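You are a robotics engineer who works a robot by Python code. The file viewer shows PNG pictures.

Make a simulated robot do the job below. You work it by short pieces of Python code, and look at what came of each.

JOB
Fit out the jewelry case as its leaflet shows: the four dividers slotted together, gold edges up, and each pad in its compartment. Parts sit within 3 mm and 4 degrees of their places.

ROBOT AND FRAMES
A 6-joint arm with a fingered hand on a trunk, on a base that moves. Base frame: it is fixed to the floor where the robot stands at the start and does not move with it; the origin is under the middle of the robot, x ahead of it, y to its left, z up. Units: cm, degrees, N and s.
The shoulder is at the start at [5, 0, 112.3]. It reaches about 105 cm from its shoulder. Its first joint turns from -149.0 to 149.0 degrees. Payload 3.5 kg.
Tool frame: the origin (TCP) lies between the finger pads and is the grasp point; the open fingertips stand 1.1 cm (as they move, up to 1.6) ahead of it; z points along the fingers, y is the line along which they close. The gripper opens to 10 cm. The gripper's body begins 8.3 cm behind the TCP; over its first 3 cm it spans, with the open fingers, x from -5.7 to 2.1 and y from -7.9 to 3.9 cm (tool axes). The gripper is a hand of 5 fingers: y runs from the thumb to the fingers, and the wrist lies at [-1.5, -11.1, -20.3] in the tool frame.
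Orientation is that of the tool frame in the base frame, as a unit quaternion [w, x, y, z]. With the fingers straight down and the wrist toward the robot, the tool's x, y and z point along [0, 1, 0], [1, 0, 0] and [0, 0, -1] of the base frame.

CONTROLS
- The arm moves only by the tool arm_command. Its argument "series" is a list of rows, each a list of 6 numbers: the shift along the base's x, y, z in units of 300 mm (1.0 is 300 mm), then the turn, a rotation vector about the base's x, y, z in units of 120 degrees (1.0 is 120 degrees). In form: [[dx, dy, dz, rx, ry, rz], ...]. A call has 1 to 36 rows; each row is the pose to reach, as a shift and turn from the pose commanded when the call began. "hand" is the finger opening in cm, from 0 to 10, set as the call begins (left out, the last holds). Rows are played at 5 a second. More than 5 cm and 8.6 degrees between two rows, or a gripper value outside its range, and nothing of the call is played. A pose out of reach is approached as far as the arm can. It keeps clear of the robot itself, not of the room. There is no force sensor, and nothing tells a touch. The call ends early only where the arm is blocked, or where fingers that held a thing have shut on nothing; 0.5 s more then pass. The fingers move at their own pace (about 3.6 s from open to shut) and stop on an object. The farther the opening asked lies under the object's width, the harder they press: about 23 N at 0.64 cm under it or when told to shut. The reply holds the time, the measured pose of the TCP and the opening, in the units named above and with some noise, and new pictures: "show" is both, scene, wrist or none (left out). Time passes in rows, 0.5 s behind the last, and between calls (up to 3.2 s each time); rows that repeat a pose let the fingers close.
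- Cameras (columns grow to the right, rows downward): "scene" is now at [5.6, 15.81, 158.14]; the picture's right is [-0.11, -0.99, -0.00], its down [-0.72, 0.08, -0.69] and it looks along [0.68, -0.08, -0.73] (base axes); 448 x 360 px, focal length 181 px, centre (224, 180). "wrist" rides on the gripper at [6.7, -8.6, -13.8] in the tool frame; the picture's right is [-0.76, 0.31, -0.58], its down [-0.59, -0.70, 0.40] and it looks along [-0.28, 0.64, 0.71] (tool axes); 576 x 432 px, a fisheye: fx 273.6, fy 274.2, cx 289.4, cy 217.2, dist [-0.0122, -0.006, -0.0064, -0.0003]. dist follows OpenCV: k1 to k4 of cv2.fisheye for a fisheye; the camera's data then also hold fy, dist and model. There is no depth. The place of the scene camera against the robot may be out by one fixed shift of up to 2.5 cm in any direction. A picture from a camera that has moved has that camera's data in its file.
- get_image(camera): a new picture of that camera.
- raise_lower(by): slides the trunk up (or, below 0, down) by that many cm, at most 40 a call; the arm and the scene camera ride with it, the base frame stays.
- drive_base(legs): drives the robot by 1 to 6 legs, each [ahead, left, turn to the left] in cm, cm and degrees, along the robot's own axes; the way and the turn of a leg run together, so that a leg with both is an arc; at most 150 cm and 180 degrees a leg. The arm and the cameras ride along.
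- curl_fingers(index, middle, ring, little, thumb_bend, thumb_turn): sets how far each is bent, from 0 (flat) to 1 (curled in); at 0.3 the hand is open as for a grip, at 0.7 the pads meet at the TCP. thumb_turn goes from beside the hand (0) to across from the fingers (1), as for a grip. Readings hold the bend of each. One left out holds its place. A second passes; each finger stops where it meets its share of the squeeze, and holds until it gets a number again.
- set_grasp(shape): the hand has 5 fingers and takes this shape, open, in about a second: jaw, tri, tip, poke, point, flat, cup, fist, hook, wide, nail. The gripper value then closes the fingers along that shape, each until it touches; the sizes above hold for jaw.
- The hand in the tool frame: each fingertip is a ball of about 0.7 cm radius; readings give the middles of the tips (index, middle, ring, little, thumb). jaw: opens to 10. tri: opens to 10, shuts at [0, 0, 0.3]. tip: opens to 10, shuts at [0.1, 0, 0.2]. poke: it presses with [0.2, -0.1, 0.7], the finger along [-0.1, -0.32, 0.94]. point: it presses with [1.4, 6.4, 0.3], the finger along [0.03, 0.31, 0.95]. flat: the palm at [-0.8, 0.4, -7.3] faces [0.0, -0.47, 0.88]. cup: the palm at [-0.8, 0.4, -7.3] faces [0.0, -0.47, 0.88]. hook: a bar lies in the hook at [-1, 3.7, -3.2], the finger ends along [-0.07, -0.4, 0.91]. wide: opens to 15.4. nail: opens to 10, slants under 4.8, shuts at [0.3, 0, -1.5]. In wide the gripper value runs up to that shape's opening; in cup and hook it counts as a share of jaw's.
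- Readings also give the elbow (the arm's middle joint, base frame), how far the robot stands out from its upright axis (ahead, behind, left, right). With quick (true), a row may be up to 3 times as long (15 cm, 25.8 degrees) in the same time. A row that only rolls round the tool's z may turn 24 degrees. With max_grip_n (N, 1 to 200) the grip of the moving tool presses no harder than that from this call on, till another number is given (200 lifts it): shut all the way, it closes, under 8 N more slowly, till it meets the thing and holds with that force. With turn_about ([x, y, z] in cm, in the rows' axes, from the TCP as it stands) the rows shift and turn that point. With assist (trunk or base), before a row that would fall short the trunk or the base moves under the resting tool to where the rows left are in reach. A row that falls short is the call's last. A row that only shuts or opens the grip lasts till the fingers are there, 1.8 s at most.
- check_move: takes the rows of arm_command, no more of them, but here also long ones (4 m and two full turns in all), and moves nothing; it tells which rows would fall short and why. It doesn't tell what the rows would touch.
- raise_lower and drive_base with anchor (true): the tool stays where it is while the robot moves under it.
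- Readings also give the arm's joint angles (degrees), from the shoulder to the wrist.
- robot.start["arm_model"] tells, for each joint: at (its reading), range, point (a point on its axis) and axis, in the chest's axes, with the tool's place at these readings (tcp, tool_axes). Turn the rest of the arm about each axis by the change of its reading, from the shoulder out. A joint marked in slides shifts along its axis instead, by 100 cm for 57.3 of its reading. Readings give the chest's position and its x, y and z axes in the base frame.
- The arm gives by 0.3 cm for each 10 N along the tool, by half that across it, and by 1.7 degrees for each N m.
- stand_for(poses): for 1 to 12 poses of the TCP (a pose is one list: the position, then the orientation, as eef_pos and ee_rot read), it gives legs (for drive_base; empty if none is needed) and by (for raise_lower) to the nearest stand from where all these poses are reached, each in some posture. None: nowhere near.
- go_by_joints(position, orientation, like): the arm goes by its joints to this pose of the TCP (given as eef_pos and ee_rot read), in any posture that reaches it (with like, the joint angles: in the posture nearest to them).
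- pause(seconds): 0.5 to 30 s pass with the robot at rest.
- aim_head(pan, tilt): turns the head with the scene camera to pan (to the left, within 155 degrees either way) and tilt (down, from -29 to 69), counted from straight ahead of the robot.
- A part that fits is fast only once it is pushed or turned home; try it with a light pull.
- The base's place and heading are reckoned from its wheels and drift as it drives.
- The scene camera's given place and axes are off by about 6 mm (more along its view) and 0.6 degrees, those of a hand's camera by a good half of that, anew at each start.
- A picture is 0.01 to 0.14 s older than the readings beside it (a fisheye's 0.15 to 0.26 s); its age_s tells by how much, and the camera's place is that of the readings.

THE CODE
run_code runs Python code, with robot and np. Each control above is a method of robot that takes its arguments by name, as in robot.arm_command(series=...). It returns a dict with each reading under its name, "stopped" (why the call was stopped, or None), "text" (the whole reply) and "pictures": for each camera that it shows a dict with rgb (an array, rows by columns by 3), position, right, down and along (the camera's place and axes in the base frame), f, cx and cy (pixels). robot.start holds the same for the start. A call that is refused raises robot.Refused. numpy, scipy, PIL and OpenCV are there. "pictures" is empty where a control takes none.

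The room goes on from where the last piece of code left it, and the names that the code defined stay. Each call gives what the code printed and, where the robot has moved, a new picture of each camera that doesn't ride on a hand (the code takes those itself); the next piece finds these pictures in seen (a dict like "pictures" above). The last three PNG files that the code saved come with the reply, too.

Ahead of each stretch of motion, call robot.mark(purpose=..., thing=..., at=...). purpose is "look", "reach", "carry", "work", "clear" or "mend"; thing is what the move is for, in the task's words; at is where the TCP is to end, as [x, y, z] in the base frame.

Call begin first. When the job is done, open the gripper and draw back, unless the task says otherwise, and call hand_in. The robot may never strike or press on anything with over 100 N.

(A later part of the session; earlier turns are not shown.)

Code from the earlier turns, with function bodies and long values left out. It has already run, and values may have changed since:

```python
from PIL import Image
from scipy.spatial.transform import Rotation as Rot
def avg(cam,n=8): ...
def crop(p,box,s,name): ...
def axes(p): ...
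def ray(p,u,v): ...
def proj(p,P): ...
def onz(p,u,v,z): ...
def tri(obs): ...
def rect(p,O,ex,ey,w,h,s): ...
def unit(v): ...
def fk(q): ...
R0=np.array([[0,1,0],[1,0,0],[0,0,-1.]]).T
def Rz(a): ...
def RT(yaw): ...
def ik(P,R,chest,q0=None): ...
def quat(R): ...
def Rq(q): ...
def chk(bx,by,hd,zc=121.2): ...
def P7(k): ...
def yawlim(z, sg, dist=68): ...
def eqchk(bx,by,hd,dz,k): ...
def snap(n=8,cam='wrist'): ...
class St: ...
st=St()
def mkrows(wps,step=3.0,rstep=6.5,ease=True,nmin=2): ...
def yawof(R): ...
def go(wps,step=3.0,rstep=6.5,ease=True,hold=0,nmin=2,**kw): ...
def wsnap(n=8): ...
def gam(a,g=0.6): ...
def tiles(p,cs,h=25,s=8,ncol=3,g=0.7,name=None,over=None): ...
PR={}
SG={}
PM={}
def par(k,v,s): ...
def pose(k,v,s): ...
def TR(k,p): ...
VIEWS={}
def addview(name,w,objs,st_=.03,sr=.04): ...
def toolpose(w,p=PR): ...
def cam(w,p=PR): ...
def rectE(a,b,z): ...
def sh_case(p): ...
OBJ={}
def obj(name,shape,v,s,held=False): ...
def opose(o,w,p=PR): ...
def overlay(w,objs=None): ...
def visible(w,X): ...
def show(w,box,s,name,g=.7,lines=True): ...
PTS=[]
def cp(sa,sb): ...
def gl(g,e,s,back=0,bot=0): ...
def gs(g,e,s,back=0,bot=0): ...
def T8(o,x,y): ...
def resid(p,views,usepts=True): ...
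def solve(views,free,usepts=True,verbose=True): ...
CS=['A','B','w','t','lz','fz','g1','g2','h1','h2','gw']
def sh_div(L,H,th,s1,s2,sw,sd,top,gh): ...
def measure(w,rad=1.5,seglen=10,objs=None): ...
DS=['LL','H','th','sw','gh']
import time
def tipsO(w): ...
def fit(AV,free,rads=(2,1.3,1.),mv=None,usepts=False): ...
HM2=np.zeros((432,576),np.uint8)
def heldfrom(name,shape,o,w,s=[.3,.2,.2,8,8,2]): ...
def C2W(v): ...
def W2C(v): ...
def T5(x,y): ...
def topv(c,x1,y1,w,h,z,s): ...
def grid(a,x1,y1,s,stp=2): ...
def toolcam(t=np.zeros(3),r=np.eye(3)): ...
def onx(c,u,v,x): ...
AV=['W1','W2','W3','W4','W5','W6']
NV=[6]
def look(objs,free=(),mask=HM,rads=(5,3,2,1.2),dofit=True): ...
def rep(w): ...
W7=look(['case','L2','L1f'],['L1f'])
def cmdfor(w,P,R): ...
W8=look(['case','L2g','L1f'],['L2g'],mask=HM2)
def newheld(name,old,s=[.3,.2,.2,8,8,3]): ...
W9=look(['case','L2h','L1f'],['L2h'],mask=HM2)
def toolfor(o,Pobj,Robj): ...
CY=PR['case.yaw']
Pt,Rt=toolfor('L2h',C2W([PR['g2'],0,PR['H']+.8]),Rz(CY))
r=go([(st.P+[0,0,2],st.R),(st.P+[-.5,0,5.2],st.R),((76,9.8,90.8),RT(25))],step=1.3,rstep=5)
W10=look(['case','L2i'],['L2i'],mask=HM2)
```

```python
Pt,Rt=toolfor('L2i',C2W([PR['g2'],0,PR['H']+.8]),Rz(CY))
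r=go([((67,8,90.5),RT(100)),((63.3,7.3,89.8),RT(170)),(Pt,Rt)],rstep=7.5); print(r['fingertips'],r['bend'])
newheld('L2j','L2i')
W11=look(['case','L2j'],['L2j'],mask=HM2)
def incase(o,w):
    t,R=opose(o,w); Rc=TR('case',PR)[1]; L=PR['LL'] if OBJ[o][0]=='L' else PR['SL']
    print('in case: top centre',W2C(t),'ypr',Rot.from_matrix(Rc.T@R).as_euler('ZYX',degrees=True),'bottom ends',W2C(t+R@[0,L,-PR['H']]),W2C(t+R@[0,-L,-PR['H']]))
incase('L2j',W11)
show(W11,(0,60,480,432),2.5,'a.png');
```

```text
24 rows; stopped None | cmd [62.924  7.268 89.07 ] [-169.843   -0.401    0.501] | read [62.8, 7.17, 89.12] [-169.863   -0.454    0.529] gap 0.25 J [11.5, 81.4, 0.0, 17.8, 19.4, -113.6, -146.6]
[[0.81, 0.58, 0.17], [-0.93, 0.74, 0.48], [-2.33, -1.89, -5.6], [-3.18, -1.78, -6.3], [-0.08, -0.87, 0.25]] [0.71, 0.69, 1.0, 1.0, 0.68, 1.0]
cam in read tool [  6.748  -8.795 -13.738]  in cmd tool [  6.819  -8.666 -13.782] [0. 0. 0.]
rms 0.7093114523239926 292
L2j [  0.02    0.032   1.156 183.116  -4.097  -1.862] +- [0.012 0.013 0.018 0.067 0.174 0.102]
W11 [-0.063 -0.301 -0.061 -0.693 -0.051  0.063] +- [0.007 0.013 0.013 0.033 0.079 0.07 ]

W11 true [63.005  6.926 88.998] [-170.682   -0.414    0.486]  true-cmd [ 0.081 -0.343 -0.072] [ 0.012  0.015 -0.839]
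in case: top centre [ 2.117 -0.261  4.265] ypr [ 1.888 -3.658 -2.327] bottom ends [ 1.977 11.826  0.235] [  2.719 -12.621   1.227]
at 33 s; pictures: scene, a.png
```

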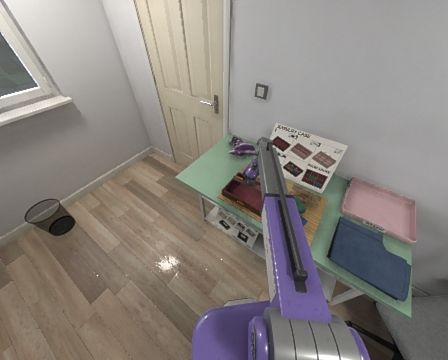

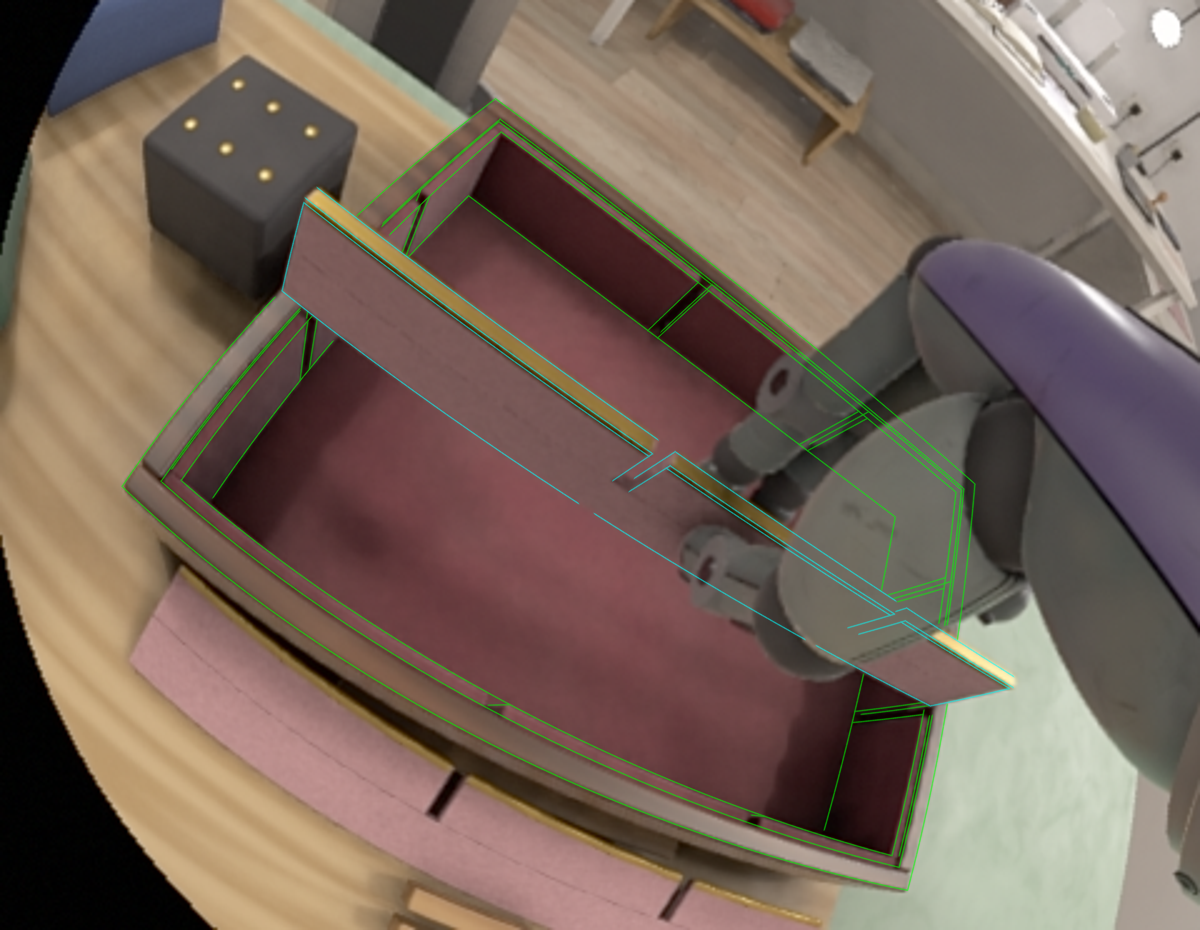

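```python
AV=['W1','W2','W3','W4','W5','W6','W7','W10','W11']
for v in VIEWS:
    for n in 'xyz': SG[v+'.'+n]=.18
    SG[v+'.yaw']=.35; SG[v+'.pit']=SG[v+'.rol']=.25
W10['objs'].append('L1f'); W11['objs'].append('L1f')
t0=time.time()
fit(AV,['he','case','L1','L1g','L1f','L2','L2i','L2j','df','dcx','dcy']+AV+CS+DS,rads=(1.5,1.)); print(time.time()-t0)
CY=PR['case.yaw']; rep(W11); incase('L2j',W11)
def ends(w,o,name='a.png',h=30,s=10):
    c,O=overlay(w); t,R=opose(o,w); L=PR['LL'] if OBJ[o][0]=='L' else PR['SL']; cs=[proj(c,t+R@[0,y,-2.8]) for y in(-L,L)]; cs.sort(key=lambda q:q[0])
    a=tiles(c,cs,h=h,s=s,ncol=2); b=tiles(c,cs,h=h,s=s,ncol=2,over=O); Image.fromarray(np.vstack([a,b])).save(name)
ends(W11,'L2j')
```

```text
rms 0.6518752181282096 2578
he [-0.053  0.037  0.418 -0.224 -0.027  0.094] +- [0.06  0.062 0.047 0.2   0.107 0.106]
case [60.879  6.807 85.905 10.68   0.001  0.006] +- [0.08  0.08  0.098 0.193 0.02  0.02 ]
L1 [75.494  9.895 84.79  10.708  0.131 -0.019] +- [0.081 0.081 0.103 0.199 0.196 0.082]
L2 [ 80.882  10.928  84.807 190.627  -0.298   0.105] +- [0.088 0.087 0.104 0.203 0.179 0.076]
W1 [-0.048  0.026  0.059  0.075 -0.183  0.096] +- [0.144 0.139 0.12  0.132 0.155 0.132]
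W2 [ 0.049  0.039 -0.141  0.132  0.127 -0.146] +- [0.088 0.083 0.072 0.119 0.108 0.108]
W3 [ 0.021 -0.063 -0.089  0.118  0.088 -0.021] +- [0.066 0.066 0.062 0.116 0.099 0.104]
W4 [ 0.037 -0.02   0.034  0.166 -0.036  0.009] +- [0.07  0.071 0.064 0.117 0.114 0.117]
L1g [75.491  9.985 84.798  9.191 -0.008  0.226] +- [0.083 0.082 0.106 0.212 0.245 0.165]
W5 [-0.079  0.022  0.037  0.099 -0.079  0.045] +- [0.07  0.07  0.067 0.117 0.105 0.119]
W6 [0.386 0.119 0.053 0.116 0.06  0.069] +- [0.07  0.07  0.063 0.118 0.108 0.108]
L1f [ 70.671   9.416  82.284   6.577 -76.096   0.694] +- [0.078 0.078 0.106 0.493 0.406 0.471]
W7 [-0.138 -0.022  0.211 -0.04   0.106 -0.002] +- [0.076 0.076 0.066 0.118 0.158 0.122]
L2i [ -0.019   0.154   1.143 180.424  -0.927   0.473] +- [0.062 0.059 0.064 0.211 0.192 0.146]
W10 [-0.161  0.083 -0.074 -0.229 -0.2   -0.169] +- [0.069 0.07  0.065 0.118 0.129 0.144]
L2j [  0.071   0.065   1.135 183.148  -4.678  -1.895] +- [0.062 0.059 0.064 0.212 0.225 0.144]
W11 [-0.057 -0.19  -0.084 -0.508 -0.142 -0.012] +- [0.119 0.117 0.063 0.116 0.128 0.117]
df=0.000(0.001) dcx=0.265(0.351) dcy=0.427(0.328) A=9.110(0.029) B=13.089(0.041) w=0.749(0.006) t=0.383(0.007) lz=0.178(0.018) fz=3.899(0.026) g1=-3.305(0.016) g2=2.198(0.011) h1=-2.580(0.011) h2=5.796(0.020) gw=0.511(0.009) LL=12.267(0.040) H=3.496(0.015) th=0.408(0.004) sw=0.480(0.007) gh=0.173(0.004)
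8.747676134109497
W11 true [63.011  7.037 88.974] [-170.498   -0.337    0.577]  true-cmd [ 0.087 -0.232 -0.095] [-0.064 -0.076 -0.654]
in case: top centre [ 2.072 -0.221  4.206] ypr [ 2.016 -4.311 -2.459] bottom ends [ 1.948 11.887  0.198] [  2.731 -12.612   1.248]
at 33 s; pictures: a.png
```

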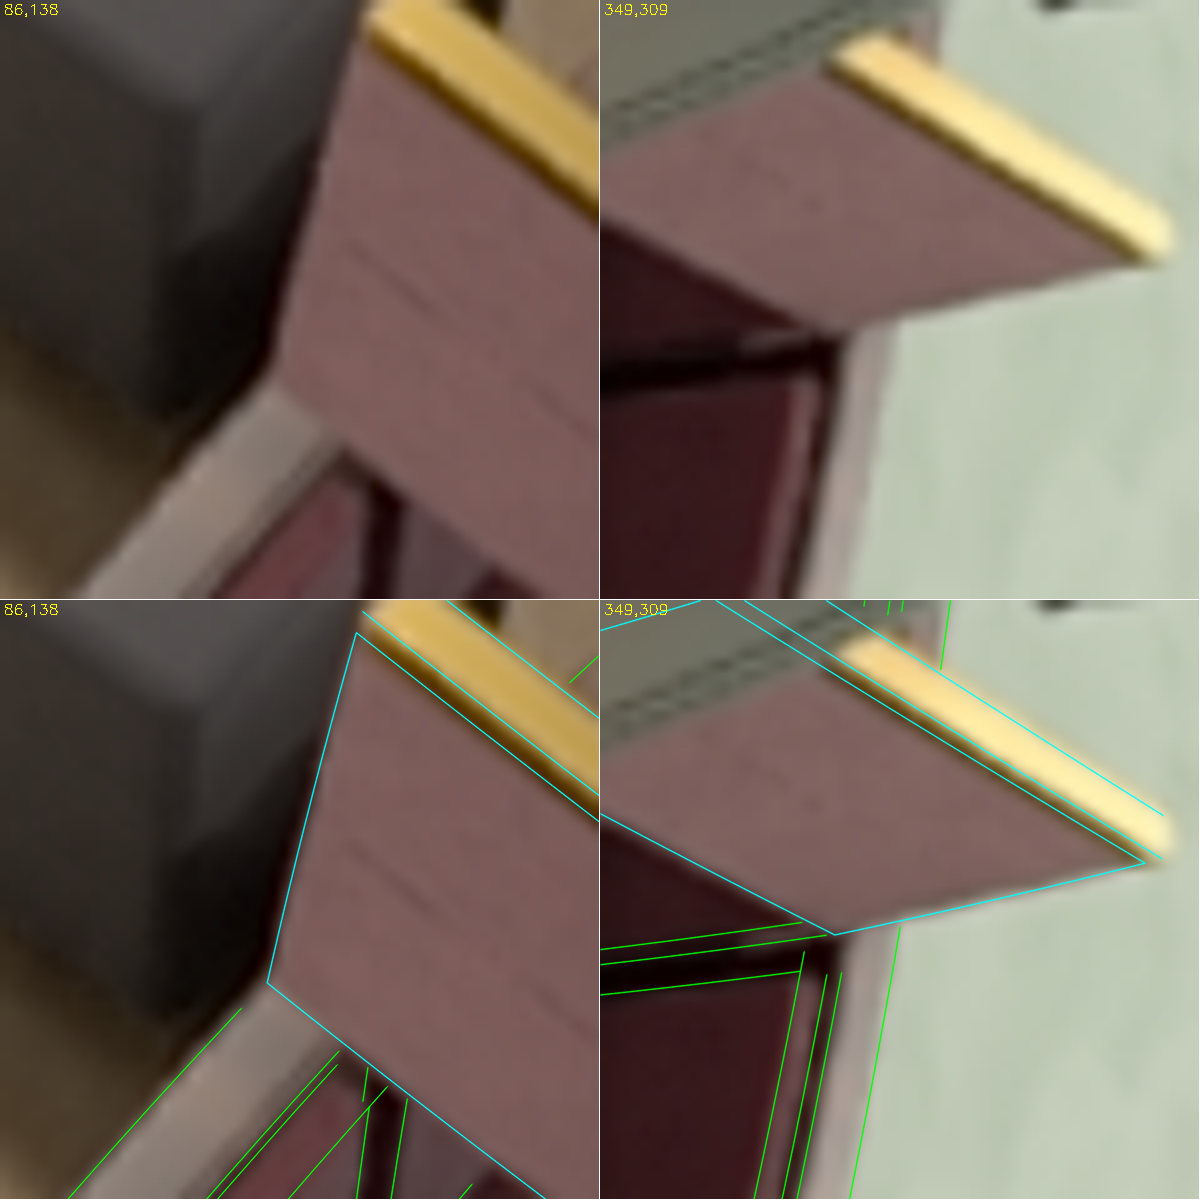

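```python
def objstate(o,w):
    t,R=opose(o,w); Rc=TR('case',PR)[1]; return W2C(t+R@[0,0,-PR['H']]),Rot.from_matrix(Rc.T@R).as_euler('ZYX',degrees=True)
def aim(o,w,bc,yaw=0,rol=0,pit=None):
    t,R=opose(o,w); Rc=TR('case',PR)[1]; b,e=objstate(o,w)
    Rn=Rc@Rot.from_euler('ZYX',[e[0] if yaw is None else yaw,e[1] if pit is None else pit,e[2] if rol is None else rol],degrees=True).as_matrix(); D=Rn@R.T
    P,Rt=toolpose(w); Pn=C2W(bc)+D@(P-C2W(b))
    return cmdfor(w,Pn,D@Rt)
HN=[0]; cur={}
def lookh(statics,old=None,mask=HM2,rads=(5,3,2,1.2,1.)):
    old=old or cur['o']; HN[0]+=1; n='H%d_'%HN[0]; newheld(n,old); NV[0]+=1; w=wsnap(); vn='W%d'%NV[0]; w['mask']=mask; addview(vn,w,list(statics)+[n],.25,.3)
    if 'w' in cur and np.linalg.norm(cur['w']['cmdP']-st.P)<4:
        for k in ['x','y','z','yaw','pit','rol']: PR[vn+'.'+k]=PR[cur['w']['name']+'.'+k]
    for rad in rads: measure(w,rad); solve([vn],[vn,n],verbose=False)
    cur.update(o=n,w=w); rep(w); print('rms',np.sqrt(np.mean(resid(PR,[vn])**2)),'in hand',np.array([PR[n+'.'+k] for k in ['x','y','z','yaw','pit','rol']]),'tips',[st.r['fingertips'][i] for i in (0,1,4)]); incase(n,w); return w
cur.update(o='L2j',w=W11)
r=go([aim('L2j',W11,[PR['g2'],0,.4],0,0,-3.5)],nmin=3,ease=False)
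w=lookh(['case']); ends(w,cur['o'])
```

```text
3 rows; stopped None | cmd [62.774  7.513 88.756] [-171.656   -1.316   -1.916] | read [62.71, 7.5, 88.76] [-171.788   -1.315   -2.043] gap 0.25 J [12.1, 81.0, 0.0, 17.7, 22.3, -112.6, -146.0]
cam in read tool [  6.563  -8.76  -13.707]  in cmd tool [  6.617  -8.678 -13.696] [0. 0. 0.]
W12 true [62.815  7.291 88.657] [-171.68    -1.264   -2.076]  true-cmd [ 0.041 -0.222 -0.099] [ 0.165 -0.029 -0.028]
rms 0.7411996129073773 in hand [  0.066   0.073   1.144 183.178  -4.654  -1.921] tips [[0.81, 0.58, 0.17], [-0.93, 0.74, 0.48], [-0.08, -0.87, 0.25]]
in case: top centre [1.947 0.005 3.894] ypr [ 0.643 -3.505  0.22 ] bottom ends [ 2.02  12.287  0.452] [  2.301 -12.246   0.358]
at 34 s; pictures: scene, a.png
```

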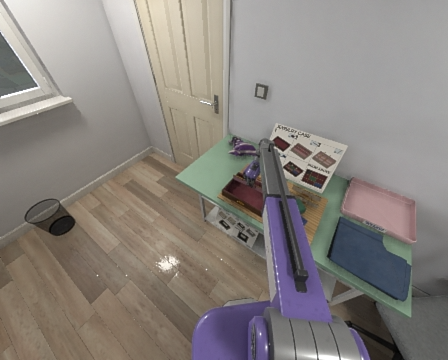

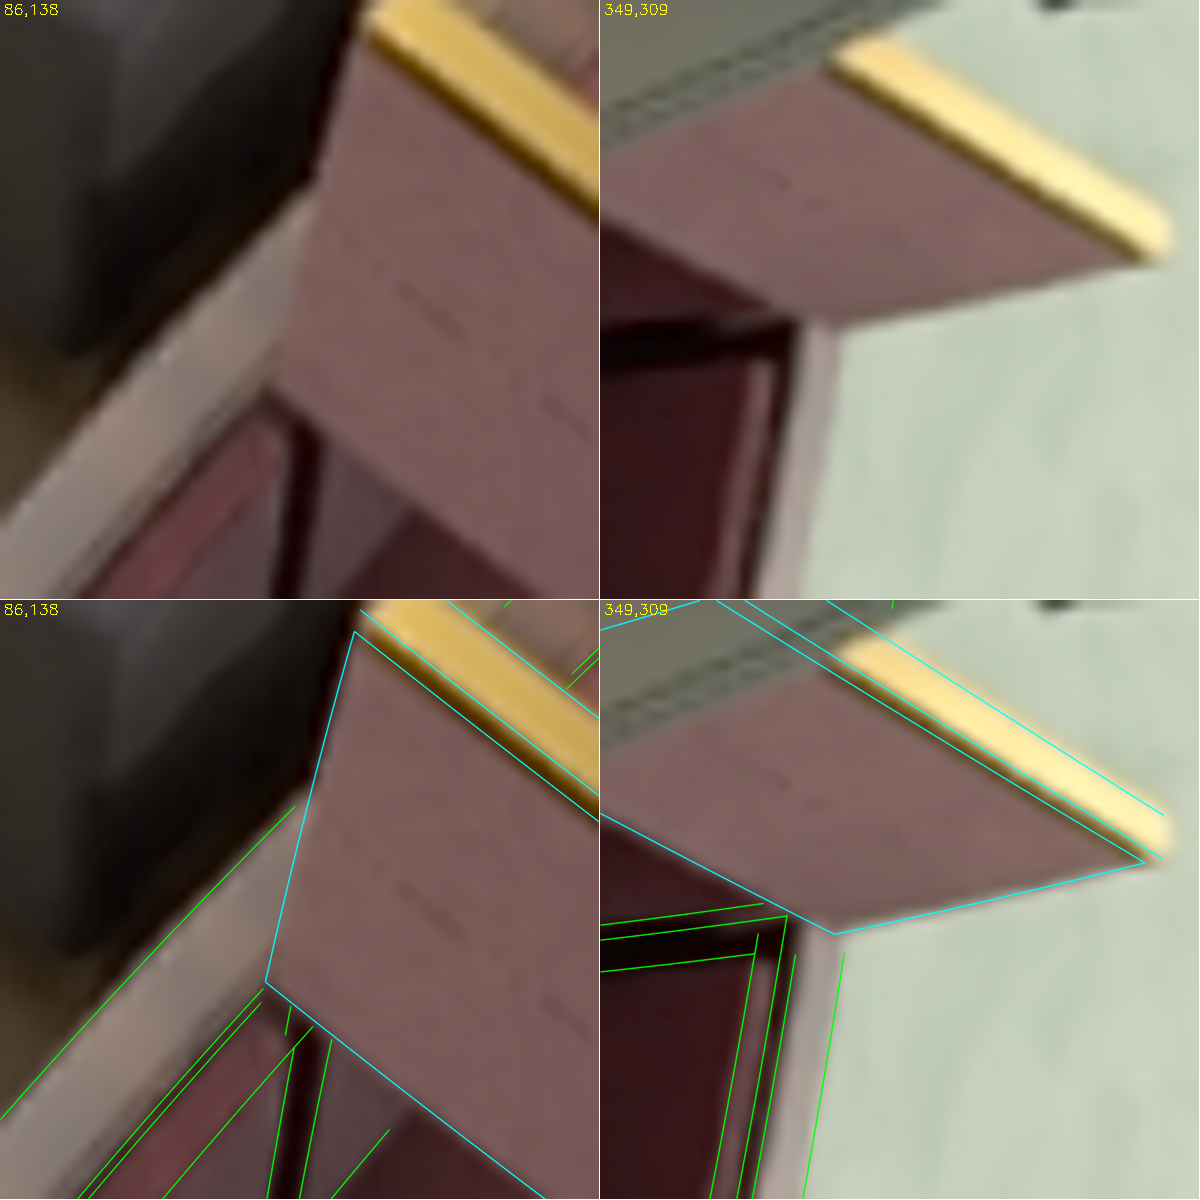

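```python
r=go([aim(cur['o'],cur['w'],[PR['g2'],0,-.1],0,0,None)],nmin=2,ease=False)
w=lookh(['case']); ends(w,cur['o'])
```

```text
2 rows; stopped None | cmd [62.813  7.51  88.251] [-172.317   -1.305   -1.697] | read [62.74, 7.59, 88.14] [-172.275   -1.335   -1.877] gap 0.25 J [12.2, 80.7, 0.0, 17.7, 22.5, -112.2, -145.7]
cam in read tool [  6.66   -8.66  -13.871]  in cmd tool [  6.612  -8.613 -13.731] [0. 0. 0.]
W13 true [62.82   7.298 88.273] [-172.369   -1.625   -2.019]  true-cmd [ 0.006 -0.213  0.022] [ 0.276  0.36  -0.061]
rms 0.7328101516113379 in hand [  0.075   0.066   1.131 183.131  -4.697  -1.862] tips [[0.81, 0.58, 0.17], [-0.93, 0.74, 0.48], [-0.08, -0.87, 0.25]]
in case: top centre [1.949 0.02  3.498] ypr [-0.091 -3.184  0.24 ] bottom ends [ 2.16  12.301  0.059] [  2.127 -12.233  -0.044]
at 35 s; pictures: scene, a.png
```

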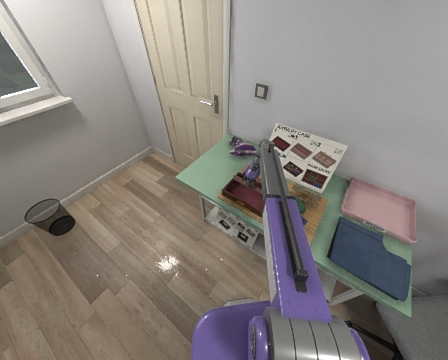

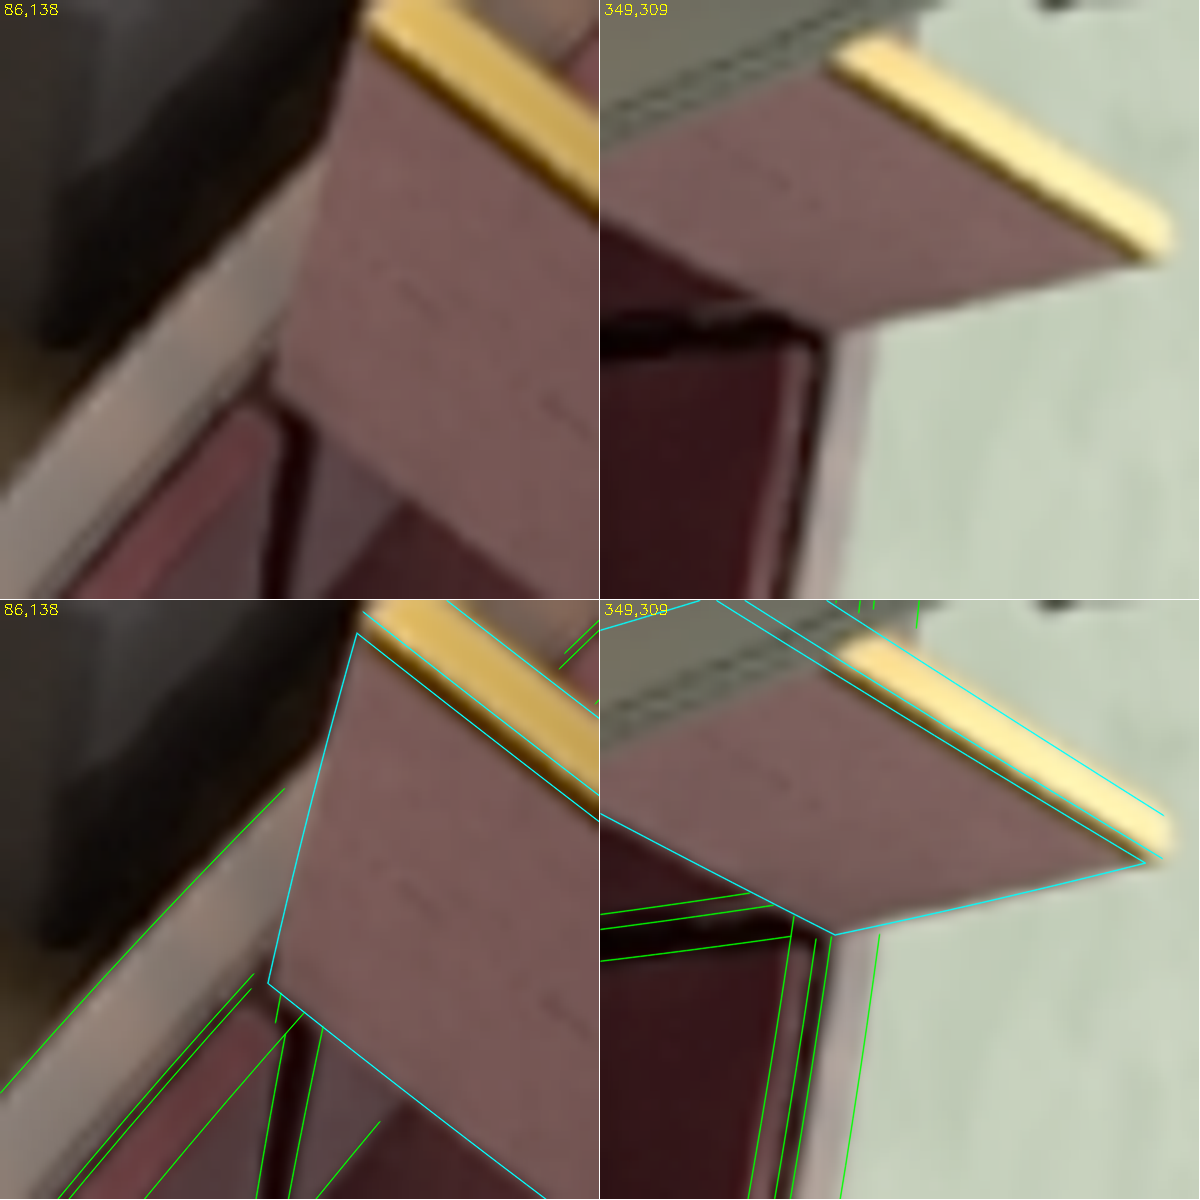

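```python
Rc=TR('case',PR)[1]
def rel(ds,step=.3,**kw): return go([(st.P+Rc@np.array(d,float),st.R) for d in ds],step=step,ease=False,**kw)
r=rel([(.06,-.035,-.1),(.07,-.035,-.65)],step=.2)
w=lookh(['case']); ends(w,cur['o'])
```

```text
4 rows; stopped None | cmd [62.889  7.489 87.601] [-172.317   -1.305   -1.697] | read [62.84, 7.41, 87.48] [-172.348   -1.413   -1.964] gap 0.3 J [12.3, 80.2, 0.0, 17.8, 22.3, -111.7, -146.0]
cam in read tool [  6.594  -8.616 -13.851]  in cmd tool [  6.739  -8.582 -13.684] [0. 0. 0.]
W14 true [62.924  7.172 87.492] [-172.494   -1.588   -1.989]  true-cmd [ 0.035 -0.317 -0.109] [ 0.252  0.32  -0.184]
rms 0.7562264904491617 in hand [ -0.029  -0.077   1.286 183.783  -3.359  -1.043] tips [[0.81, 0.58, 0.17], [-0.92, 0.66, 0.38], [-0.08, -0.87, 0.25]]
in case: top centre [2.144 0.009 2.874] ypr [ 0.486 -1.905  1.041] bottom ends [ 2.148 12.338 -0.397] [  2.371 -12.191  -0.843]
at 36 s; pictures: scene, a.png
```

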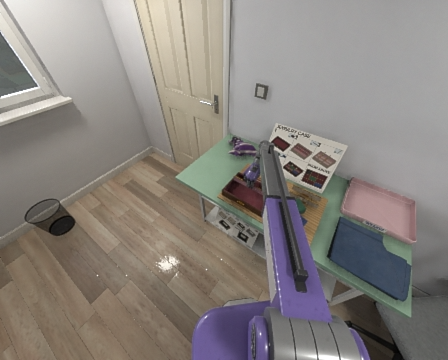

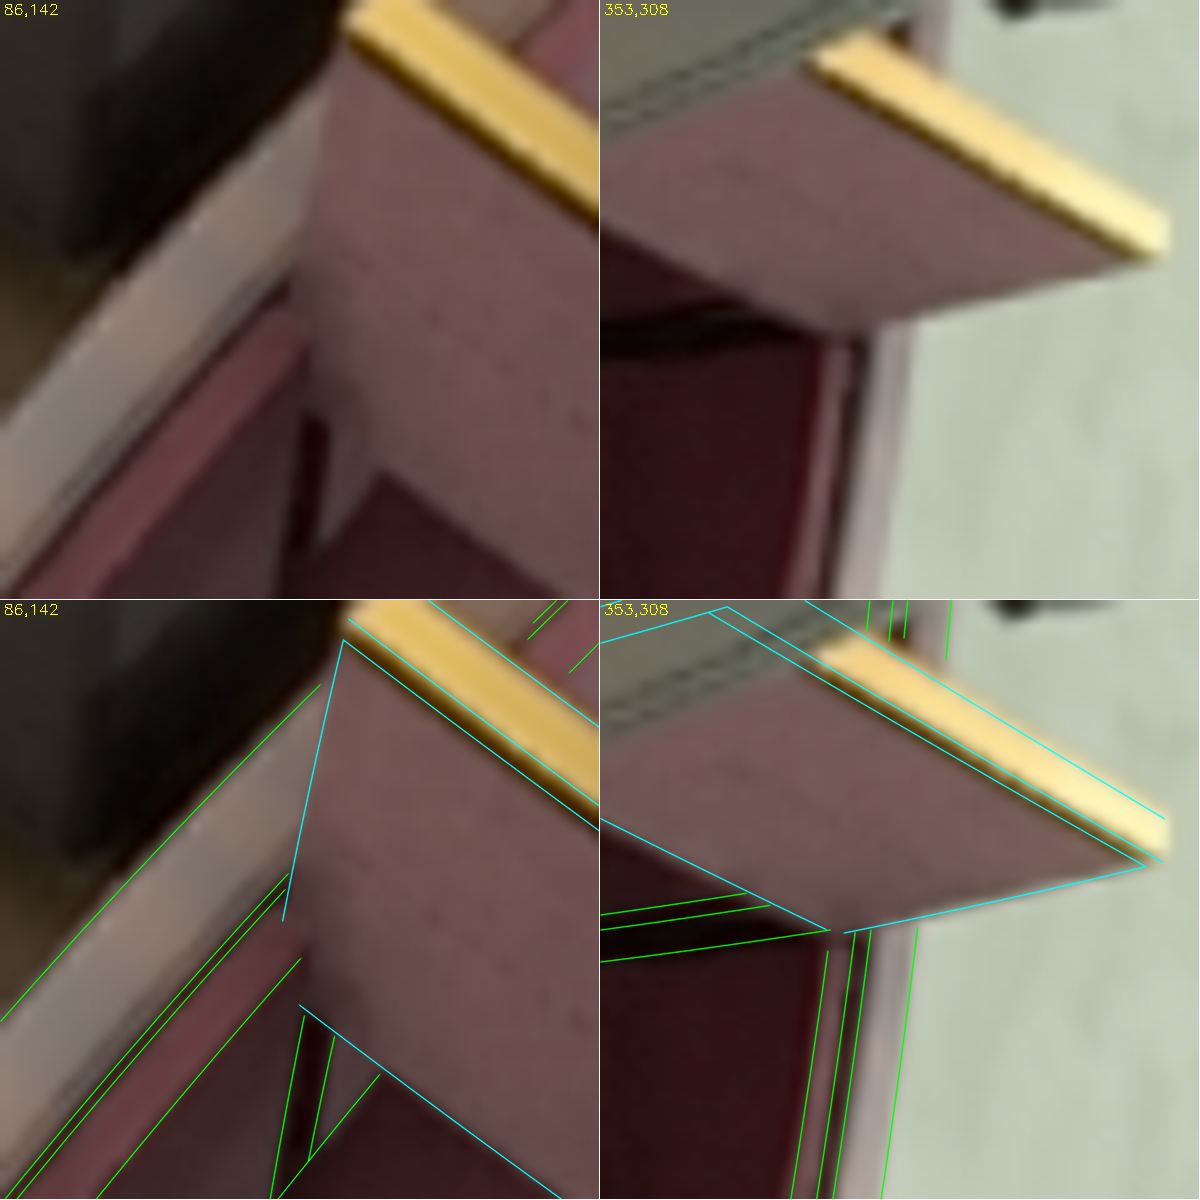

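```python
r=rel([(-.05,0,-.1),(-.05,0,-.4)],step=.2)
w=lookh(['case']); ends(w,cur['o'])
```

```text
3 rows; stopped None | cmd [62.84   7.48  87.201] [-172.317   -1.305   -1.697] | read [62.79, 7.47, 87.27] [-172.348   -1.413   -1.964] gap 0.3 J [12.3, 80.0, 0.0, 17.8, 22.3, -111.5, -146.1]
cam in read tool [  6.622  -8.708 -13.674]  in cmd tool [  6.692  -8.678 -13.694] [0. 0. 0.]
W15 true [62.877  7.196 87.213] [-172.51    -1.563   -2.021]  true-cmd [ 0.037 -0.284  0.013] [ 0.287  0.3   -0.201]
rms 0.7852627686817332 in hand [  0.022   0.006   1.251 183.747  -4.973   0.193] tips [[0.81, 0.58, 0.17], [-0.87, 0.57, 0.44], [-0.08, -0.87, 0.25]]
in case: top centre [ 2.044 -0.038  2.559] ypr [ 0.372 -3.543  2.31 ] bottom ends [ 2.149 12.361 -0.435] [  2.369 -12.152  -1.422]
at 37 s; pictures: scene, a.png
```

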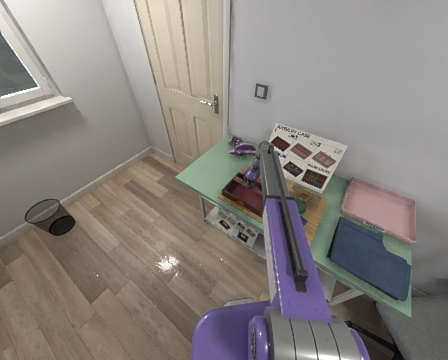

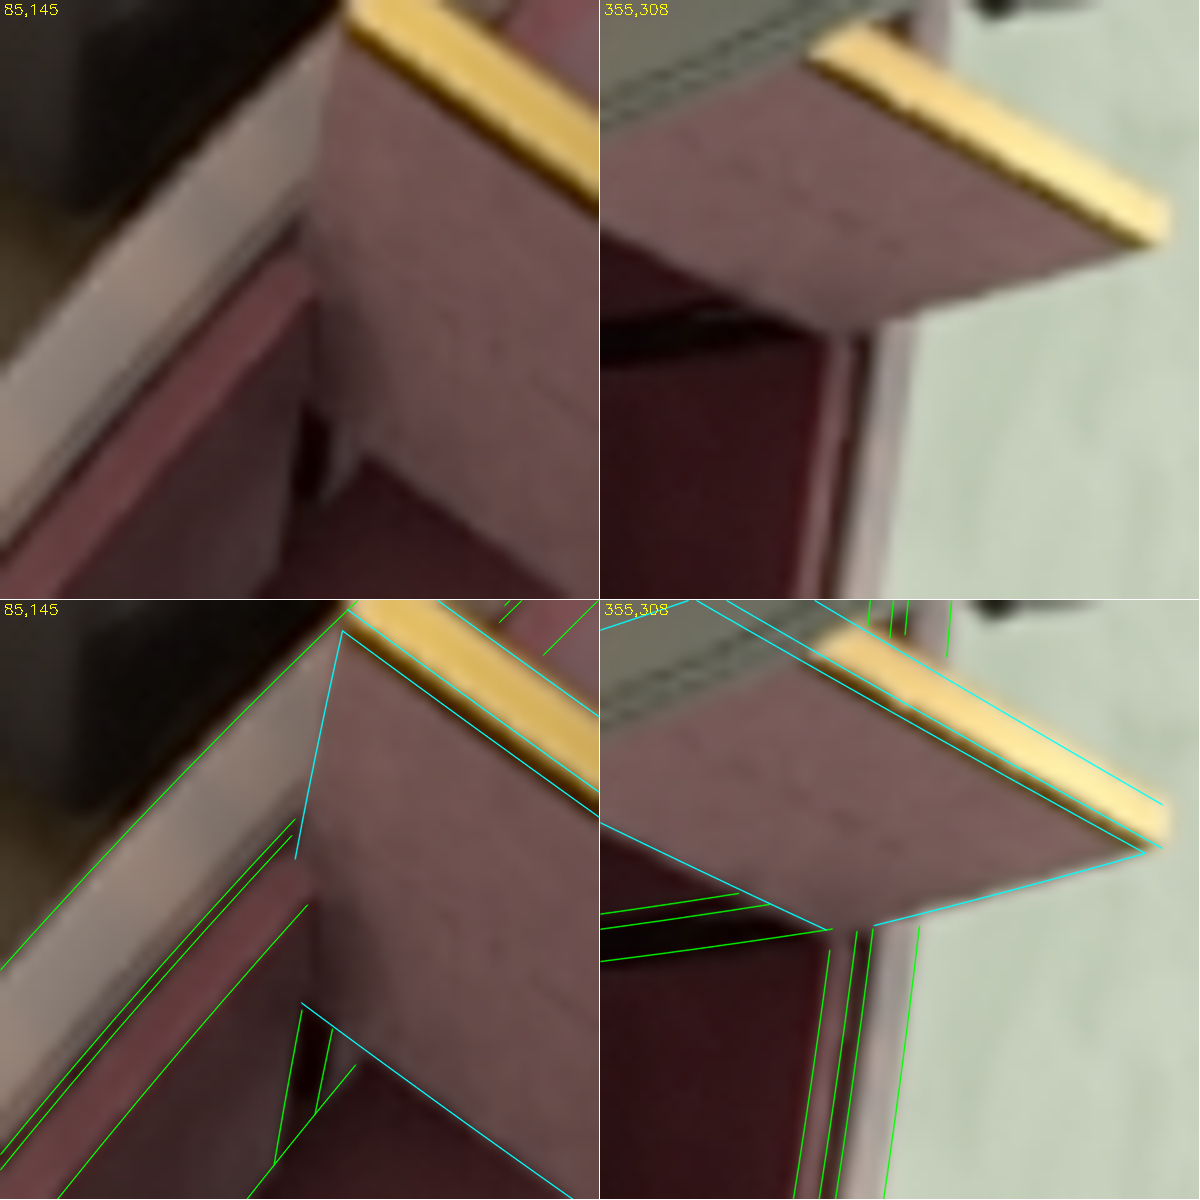

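```python
r=rel([(-.02,0,.2),(-.09,0,.3)],step=.2)
w=lookh(['case']); ends(w,cur['o'])
```

```text
2 rows; stopped None | cmd [62.751  7.463 87.501] [-172.317   -1.305   -1.697] | read [62.6, 7.49, 87.48] [-172.348   -1.413   -1.964] gap 0.3 J [12.2, 80.2, 0.0, 17.7, 22.4, -111.7, -146.0]
cam in read tool [  6.687  -8.696 -13.786]  in cmd tool [  6.711  -8.572 -13.713] [0. 0. 0.]
W16 true [62.786  7.181 87.349] [-172.531   -1.549   -2.035]  true-cmd [ 0.035 -0.282 -0.152] [ 0.303  0.287 -0.222]
rms 0.7559288394843838 in hand [  0.021   0.188   1.266 183.534  -6.811   0.136] tips [[0.81, 0.58, 0.17], [-0.9, 0.73, 0.36], [-0.08, -0.87, 0.25]]
in case: top centre [ 1.943 -0.219  2.703] ypr [ 0.069 -5.388  2.266] bottom ends [ 2.211 12.177 -0.293] [  2.331 -12.338  -1.258]
at 38 s; pictures: scene, a.png
```

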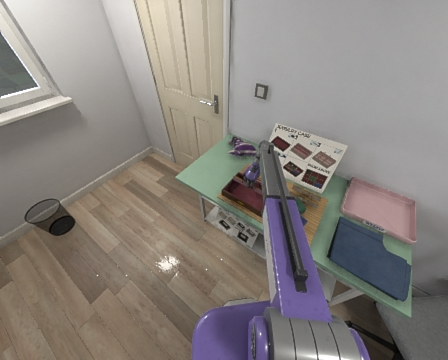

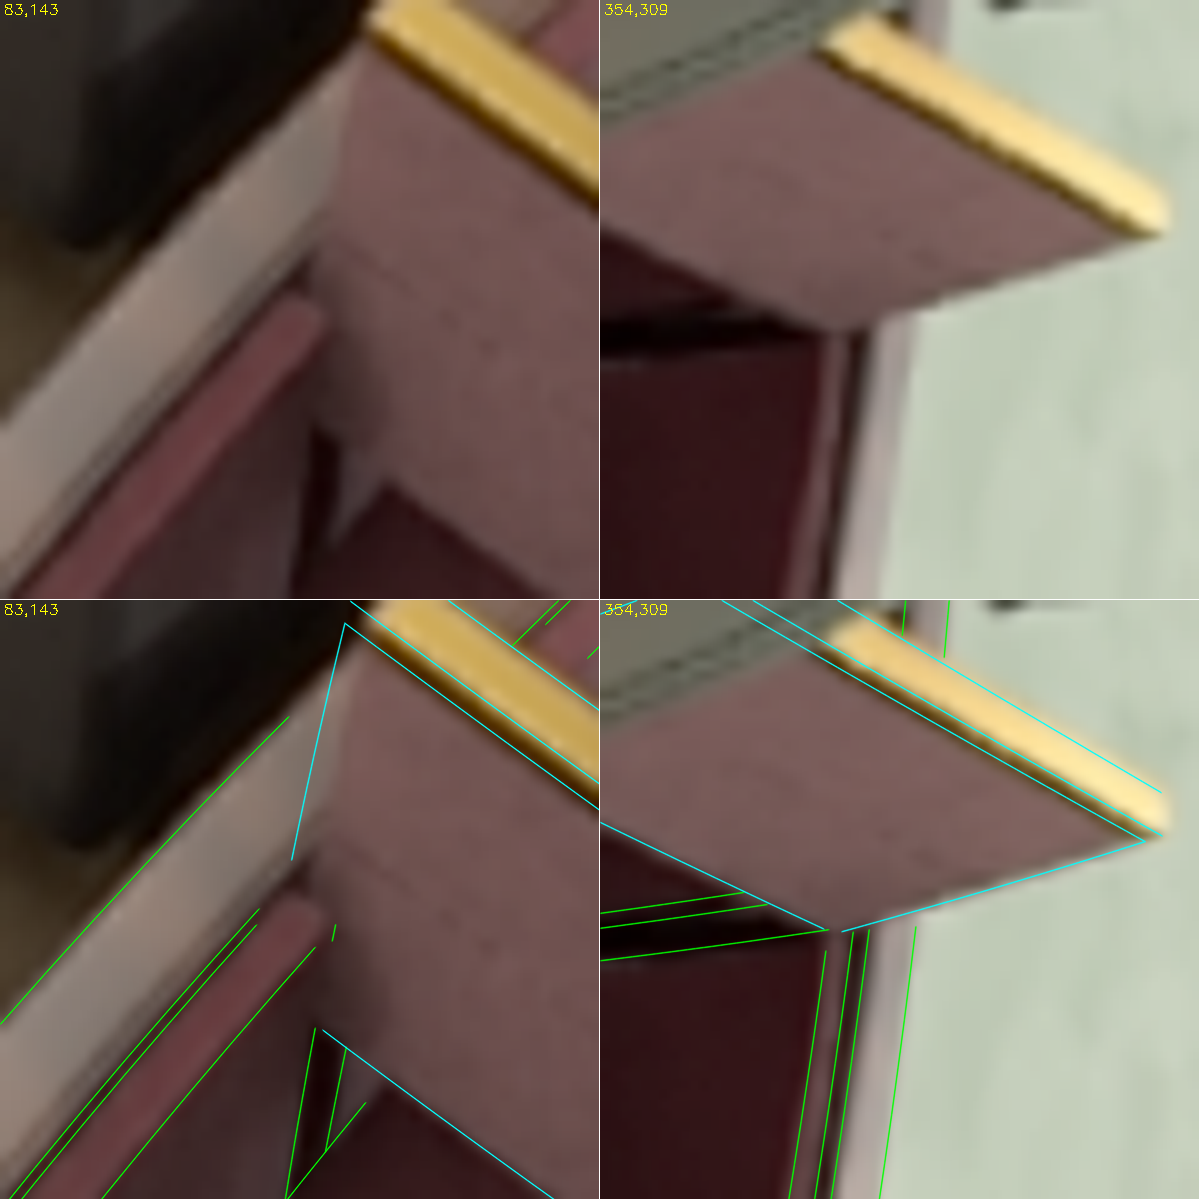

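```python
def refit(w,o,rads=(2,1.2,1.),**init):
    for k,v in init.items(): PR[o+'.'+k]=v; PM[o+'.'+k]=v
    for rad in rads: measure(w,rad); solve([w['name']],[w['name'],o],verbose=False)
    print('rms',np.sqrt(np.mean(resid(PR,[w['name']])**2)),'pose',np.array([PR[o+'.'+k] for k in ['x','y','z','yaw','pit','rol']])); incase(o,w)
refit(w,cur['o'],y=0.)
def Rcase(rv): return Rot.from_rotvec(Rc@np.array(rv,float),degrees=True).as_matrix()
r=go([(st.P+Rc@[0,0,.08],Rcase([0,0,1.4])@st.R)],nmin=3,ease=False)
w=lookh(['case'],rads=(2.5,1.5,1.2,1.)); ends(w,cur['o'])
```

```text
rms 0.7566165748822966 pose [  0.046  -0.017   1.244 183.886  -6.701  -0.342]
in case: top centre [ 1.929 -0.012  2.688] ypr [ 0.424 -5.29   1.799] bottom ends [ 2.124 12.36  -0.408] [  2.377 -12.161  -1.175]
3 rows; stopped None | cmd [62.751  7.463 87.581] [-170.917   -1.304   -1.697] | read [62.67, 7.53, 87.6] [-171.056   -1.489   -1.742] gap 0.31 J [12.0, 80.2, 0.0, 17.8, 21.7, -112.2, -147.0]
cam in read tool [  6.829  -8.747 -13.686]  in cmd tool [  6.783  -8.703 -13.668] [0. 0. 0.]
W17 true [62.864  7.233 87.514] [-171.307   -1.485   -1.637]  true-cmd [ 0.113 -0.23  -0.067] [-0.087  0.169 -0.388]
rms 0.7353252921427059 in hand [  0.014  -0.007   1.267 183.128  -4.611  -0.411] tips [[0.81, 0.58, 0.17], [-0.9, 0.73, 0.36], [-0.02, -0.94, 0.18]]
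in case: top centre [2.047 0.021 2.876] ypr [ 1.004 -3.217  1.301] bottom ends [ 2.011 12.366 -0.336] [  2.472 -12.157  -0.892]
at 39 s; pictures: scene, a.png
```

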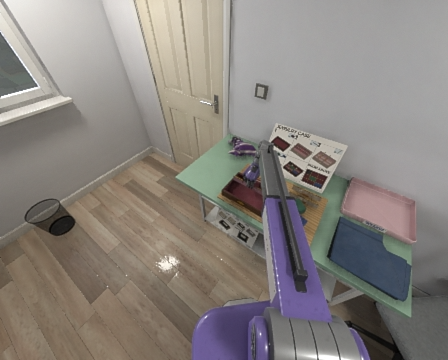

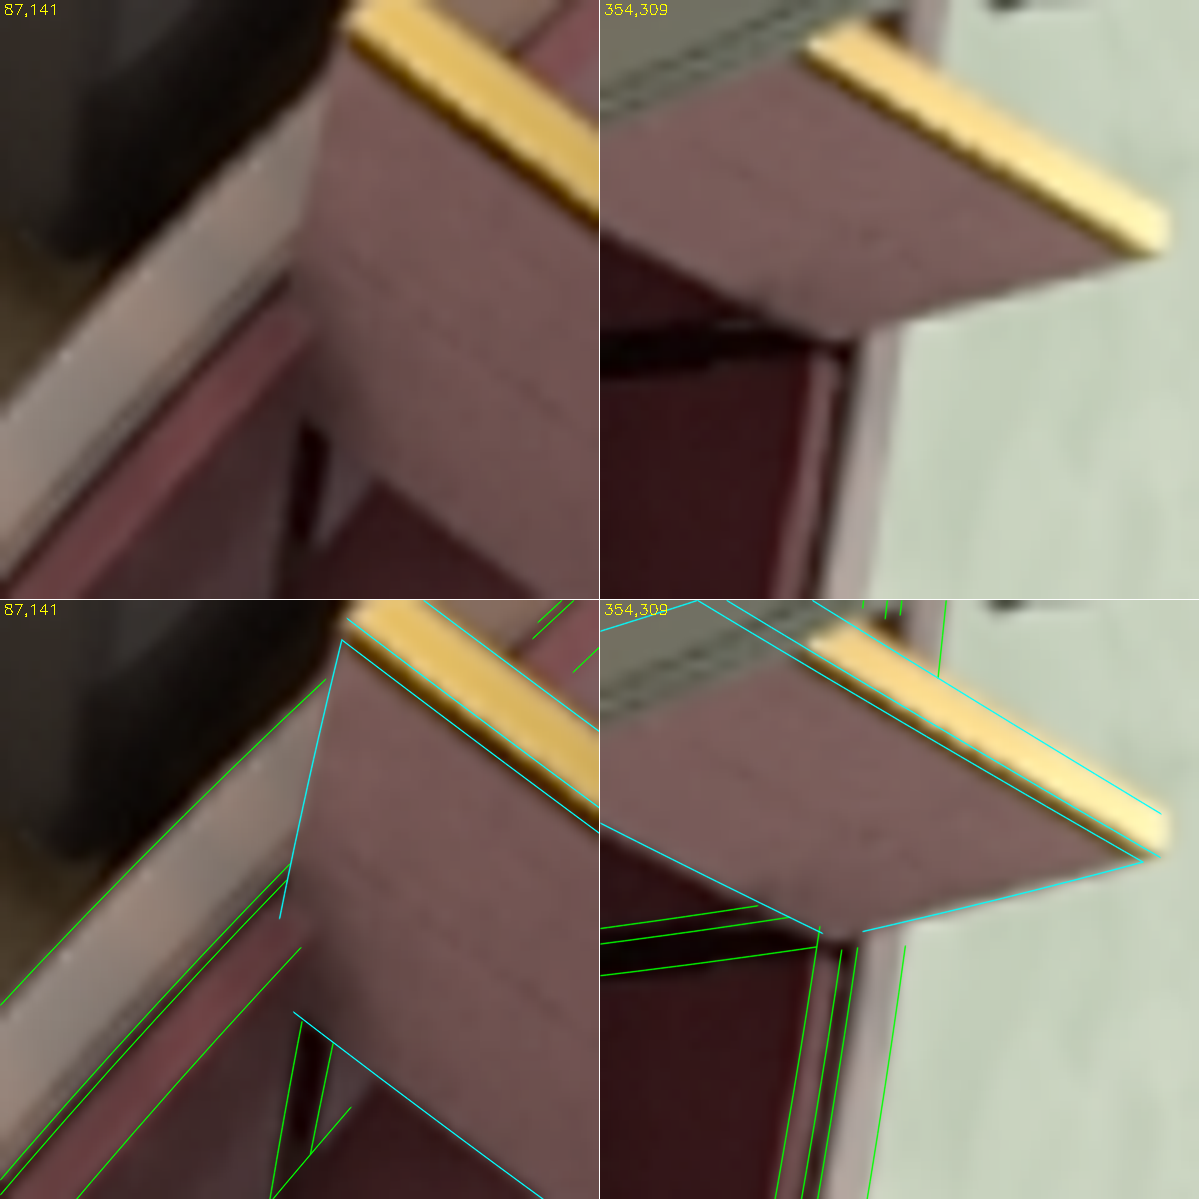

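```python
r=go([(st.P+Rc@[0.02,-.03,-.65],Rcase([-1.2,0,0])@st.R)],nmin=4,ease=False)
w=lookh(['case'],rads=(3,1.5,1.2,1.)); ends(w,cur['o'])
```

```text
4 rows; stopped None | cmd [62.776  7.437 86.931] [-170.944   -1.271   -0.497] | read [62.81, 7.41, 87.01] [-171.072   -1.342   -0.511] gap 0.31 J [11.8, 79.9, 0.0, 18.0, 20.8, -112.3, -146.6]
cam in read tool [  6.531  -8.719 -13.757]  in cmd tool [  6.586  -8.748 -13.824] [0. 0. 0.]
W18 true [62.89  7.16 86.97] [-171.207   -1.543   -0.746]  true-cmd [ 0.114 -0.277  0.039] [ 0.203  0.308 -0.269]
rms 0.7787492642435292 in hand [  0.025   0.002   1.259 182.35   -5.216   0.552] tips [[0.81, 0.58, 0.17], [-0.92, 0.58, 0.47], [-0.02, -0.94, 0.18]]
in case: top centre [ 2.05  -0.044  2.325] ypr [ 0.39  -3.705  1.357] bottom ends [ 2.173 12.303 -0.873] [  2.378 -12.223  -1.453]
at 40 s; pictures: scene, a.png
```

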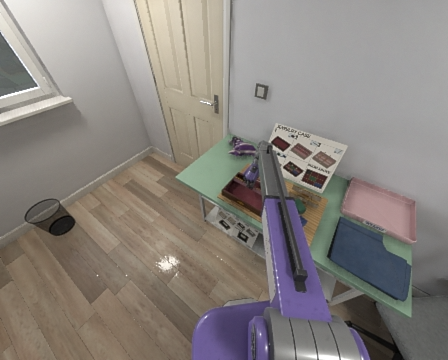

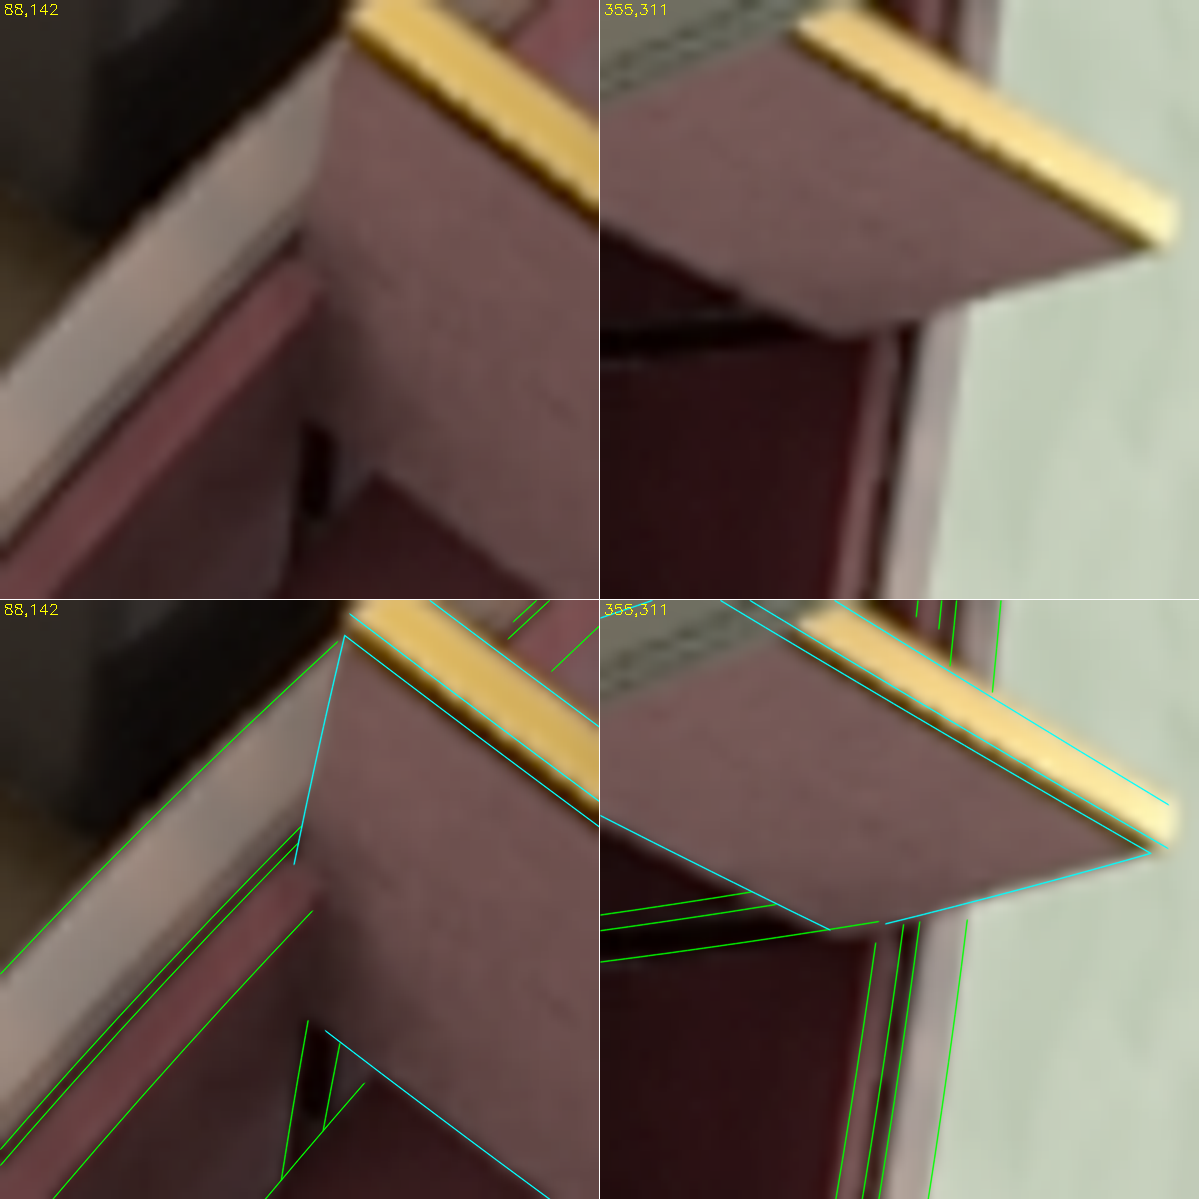

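```python
Rn=Rcase([-.8,0,-.3])@st.R
r=go([(st.P+Rc@[0.1,0,-.6],Rn),(st.P+Rc@[0.12,0,-2.8],Rn)],step=.4,ease=False)
w=lookh(['case'],rads=(3,1.5,1.2,1.)); show(w,(0,60,480,432),2.5,'a.png');
```

```text
8 rows; stopped None | cmd [62.894  7.46  84.131] [-171.261   -1.246    0.303] | read [62.87, 7.45, 84.37] [-171.568   -1.329    0.39 ] gap 0.34 J [11.7, 77.9, 0.0, 18.4, 20.3, -110.7, -146.3]
cam in read tool [  6.624  -8.61  -13.809]  in cmd tool [  6.658  -8.565 -14.044] [0. 0. 0.]
W19 true [62.92   7.167 84.34 ] [-171.623   -1.17     0.407]  true-cmd [ 0.026 -0.293  0.209] [-0.092 -0.09  -0.359]
rms 0.8675589185228478 in hand [ -0.114   0.115   1.352 182.077  -1.441   0.388] tips [[0.81, 0.58, 0.17], [-0.92, 0.58, 0.47], [-0.08, -0.85, 0.18]]
in case: top centre [ 2.21  -0.136 -0.215] ypr [-0.216 -0.258  0.018] bottom ends [ 2.272 12.132 -3.707] [  2.179 -12.402  -3.715]
at 42 s; pictures: scene, a.png
```

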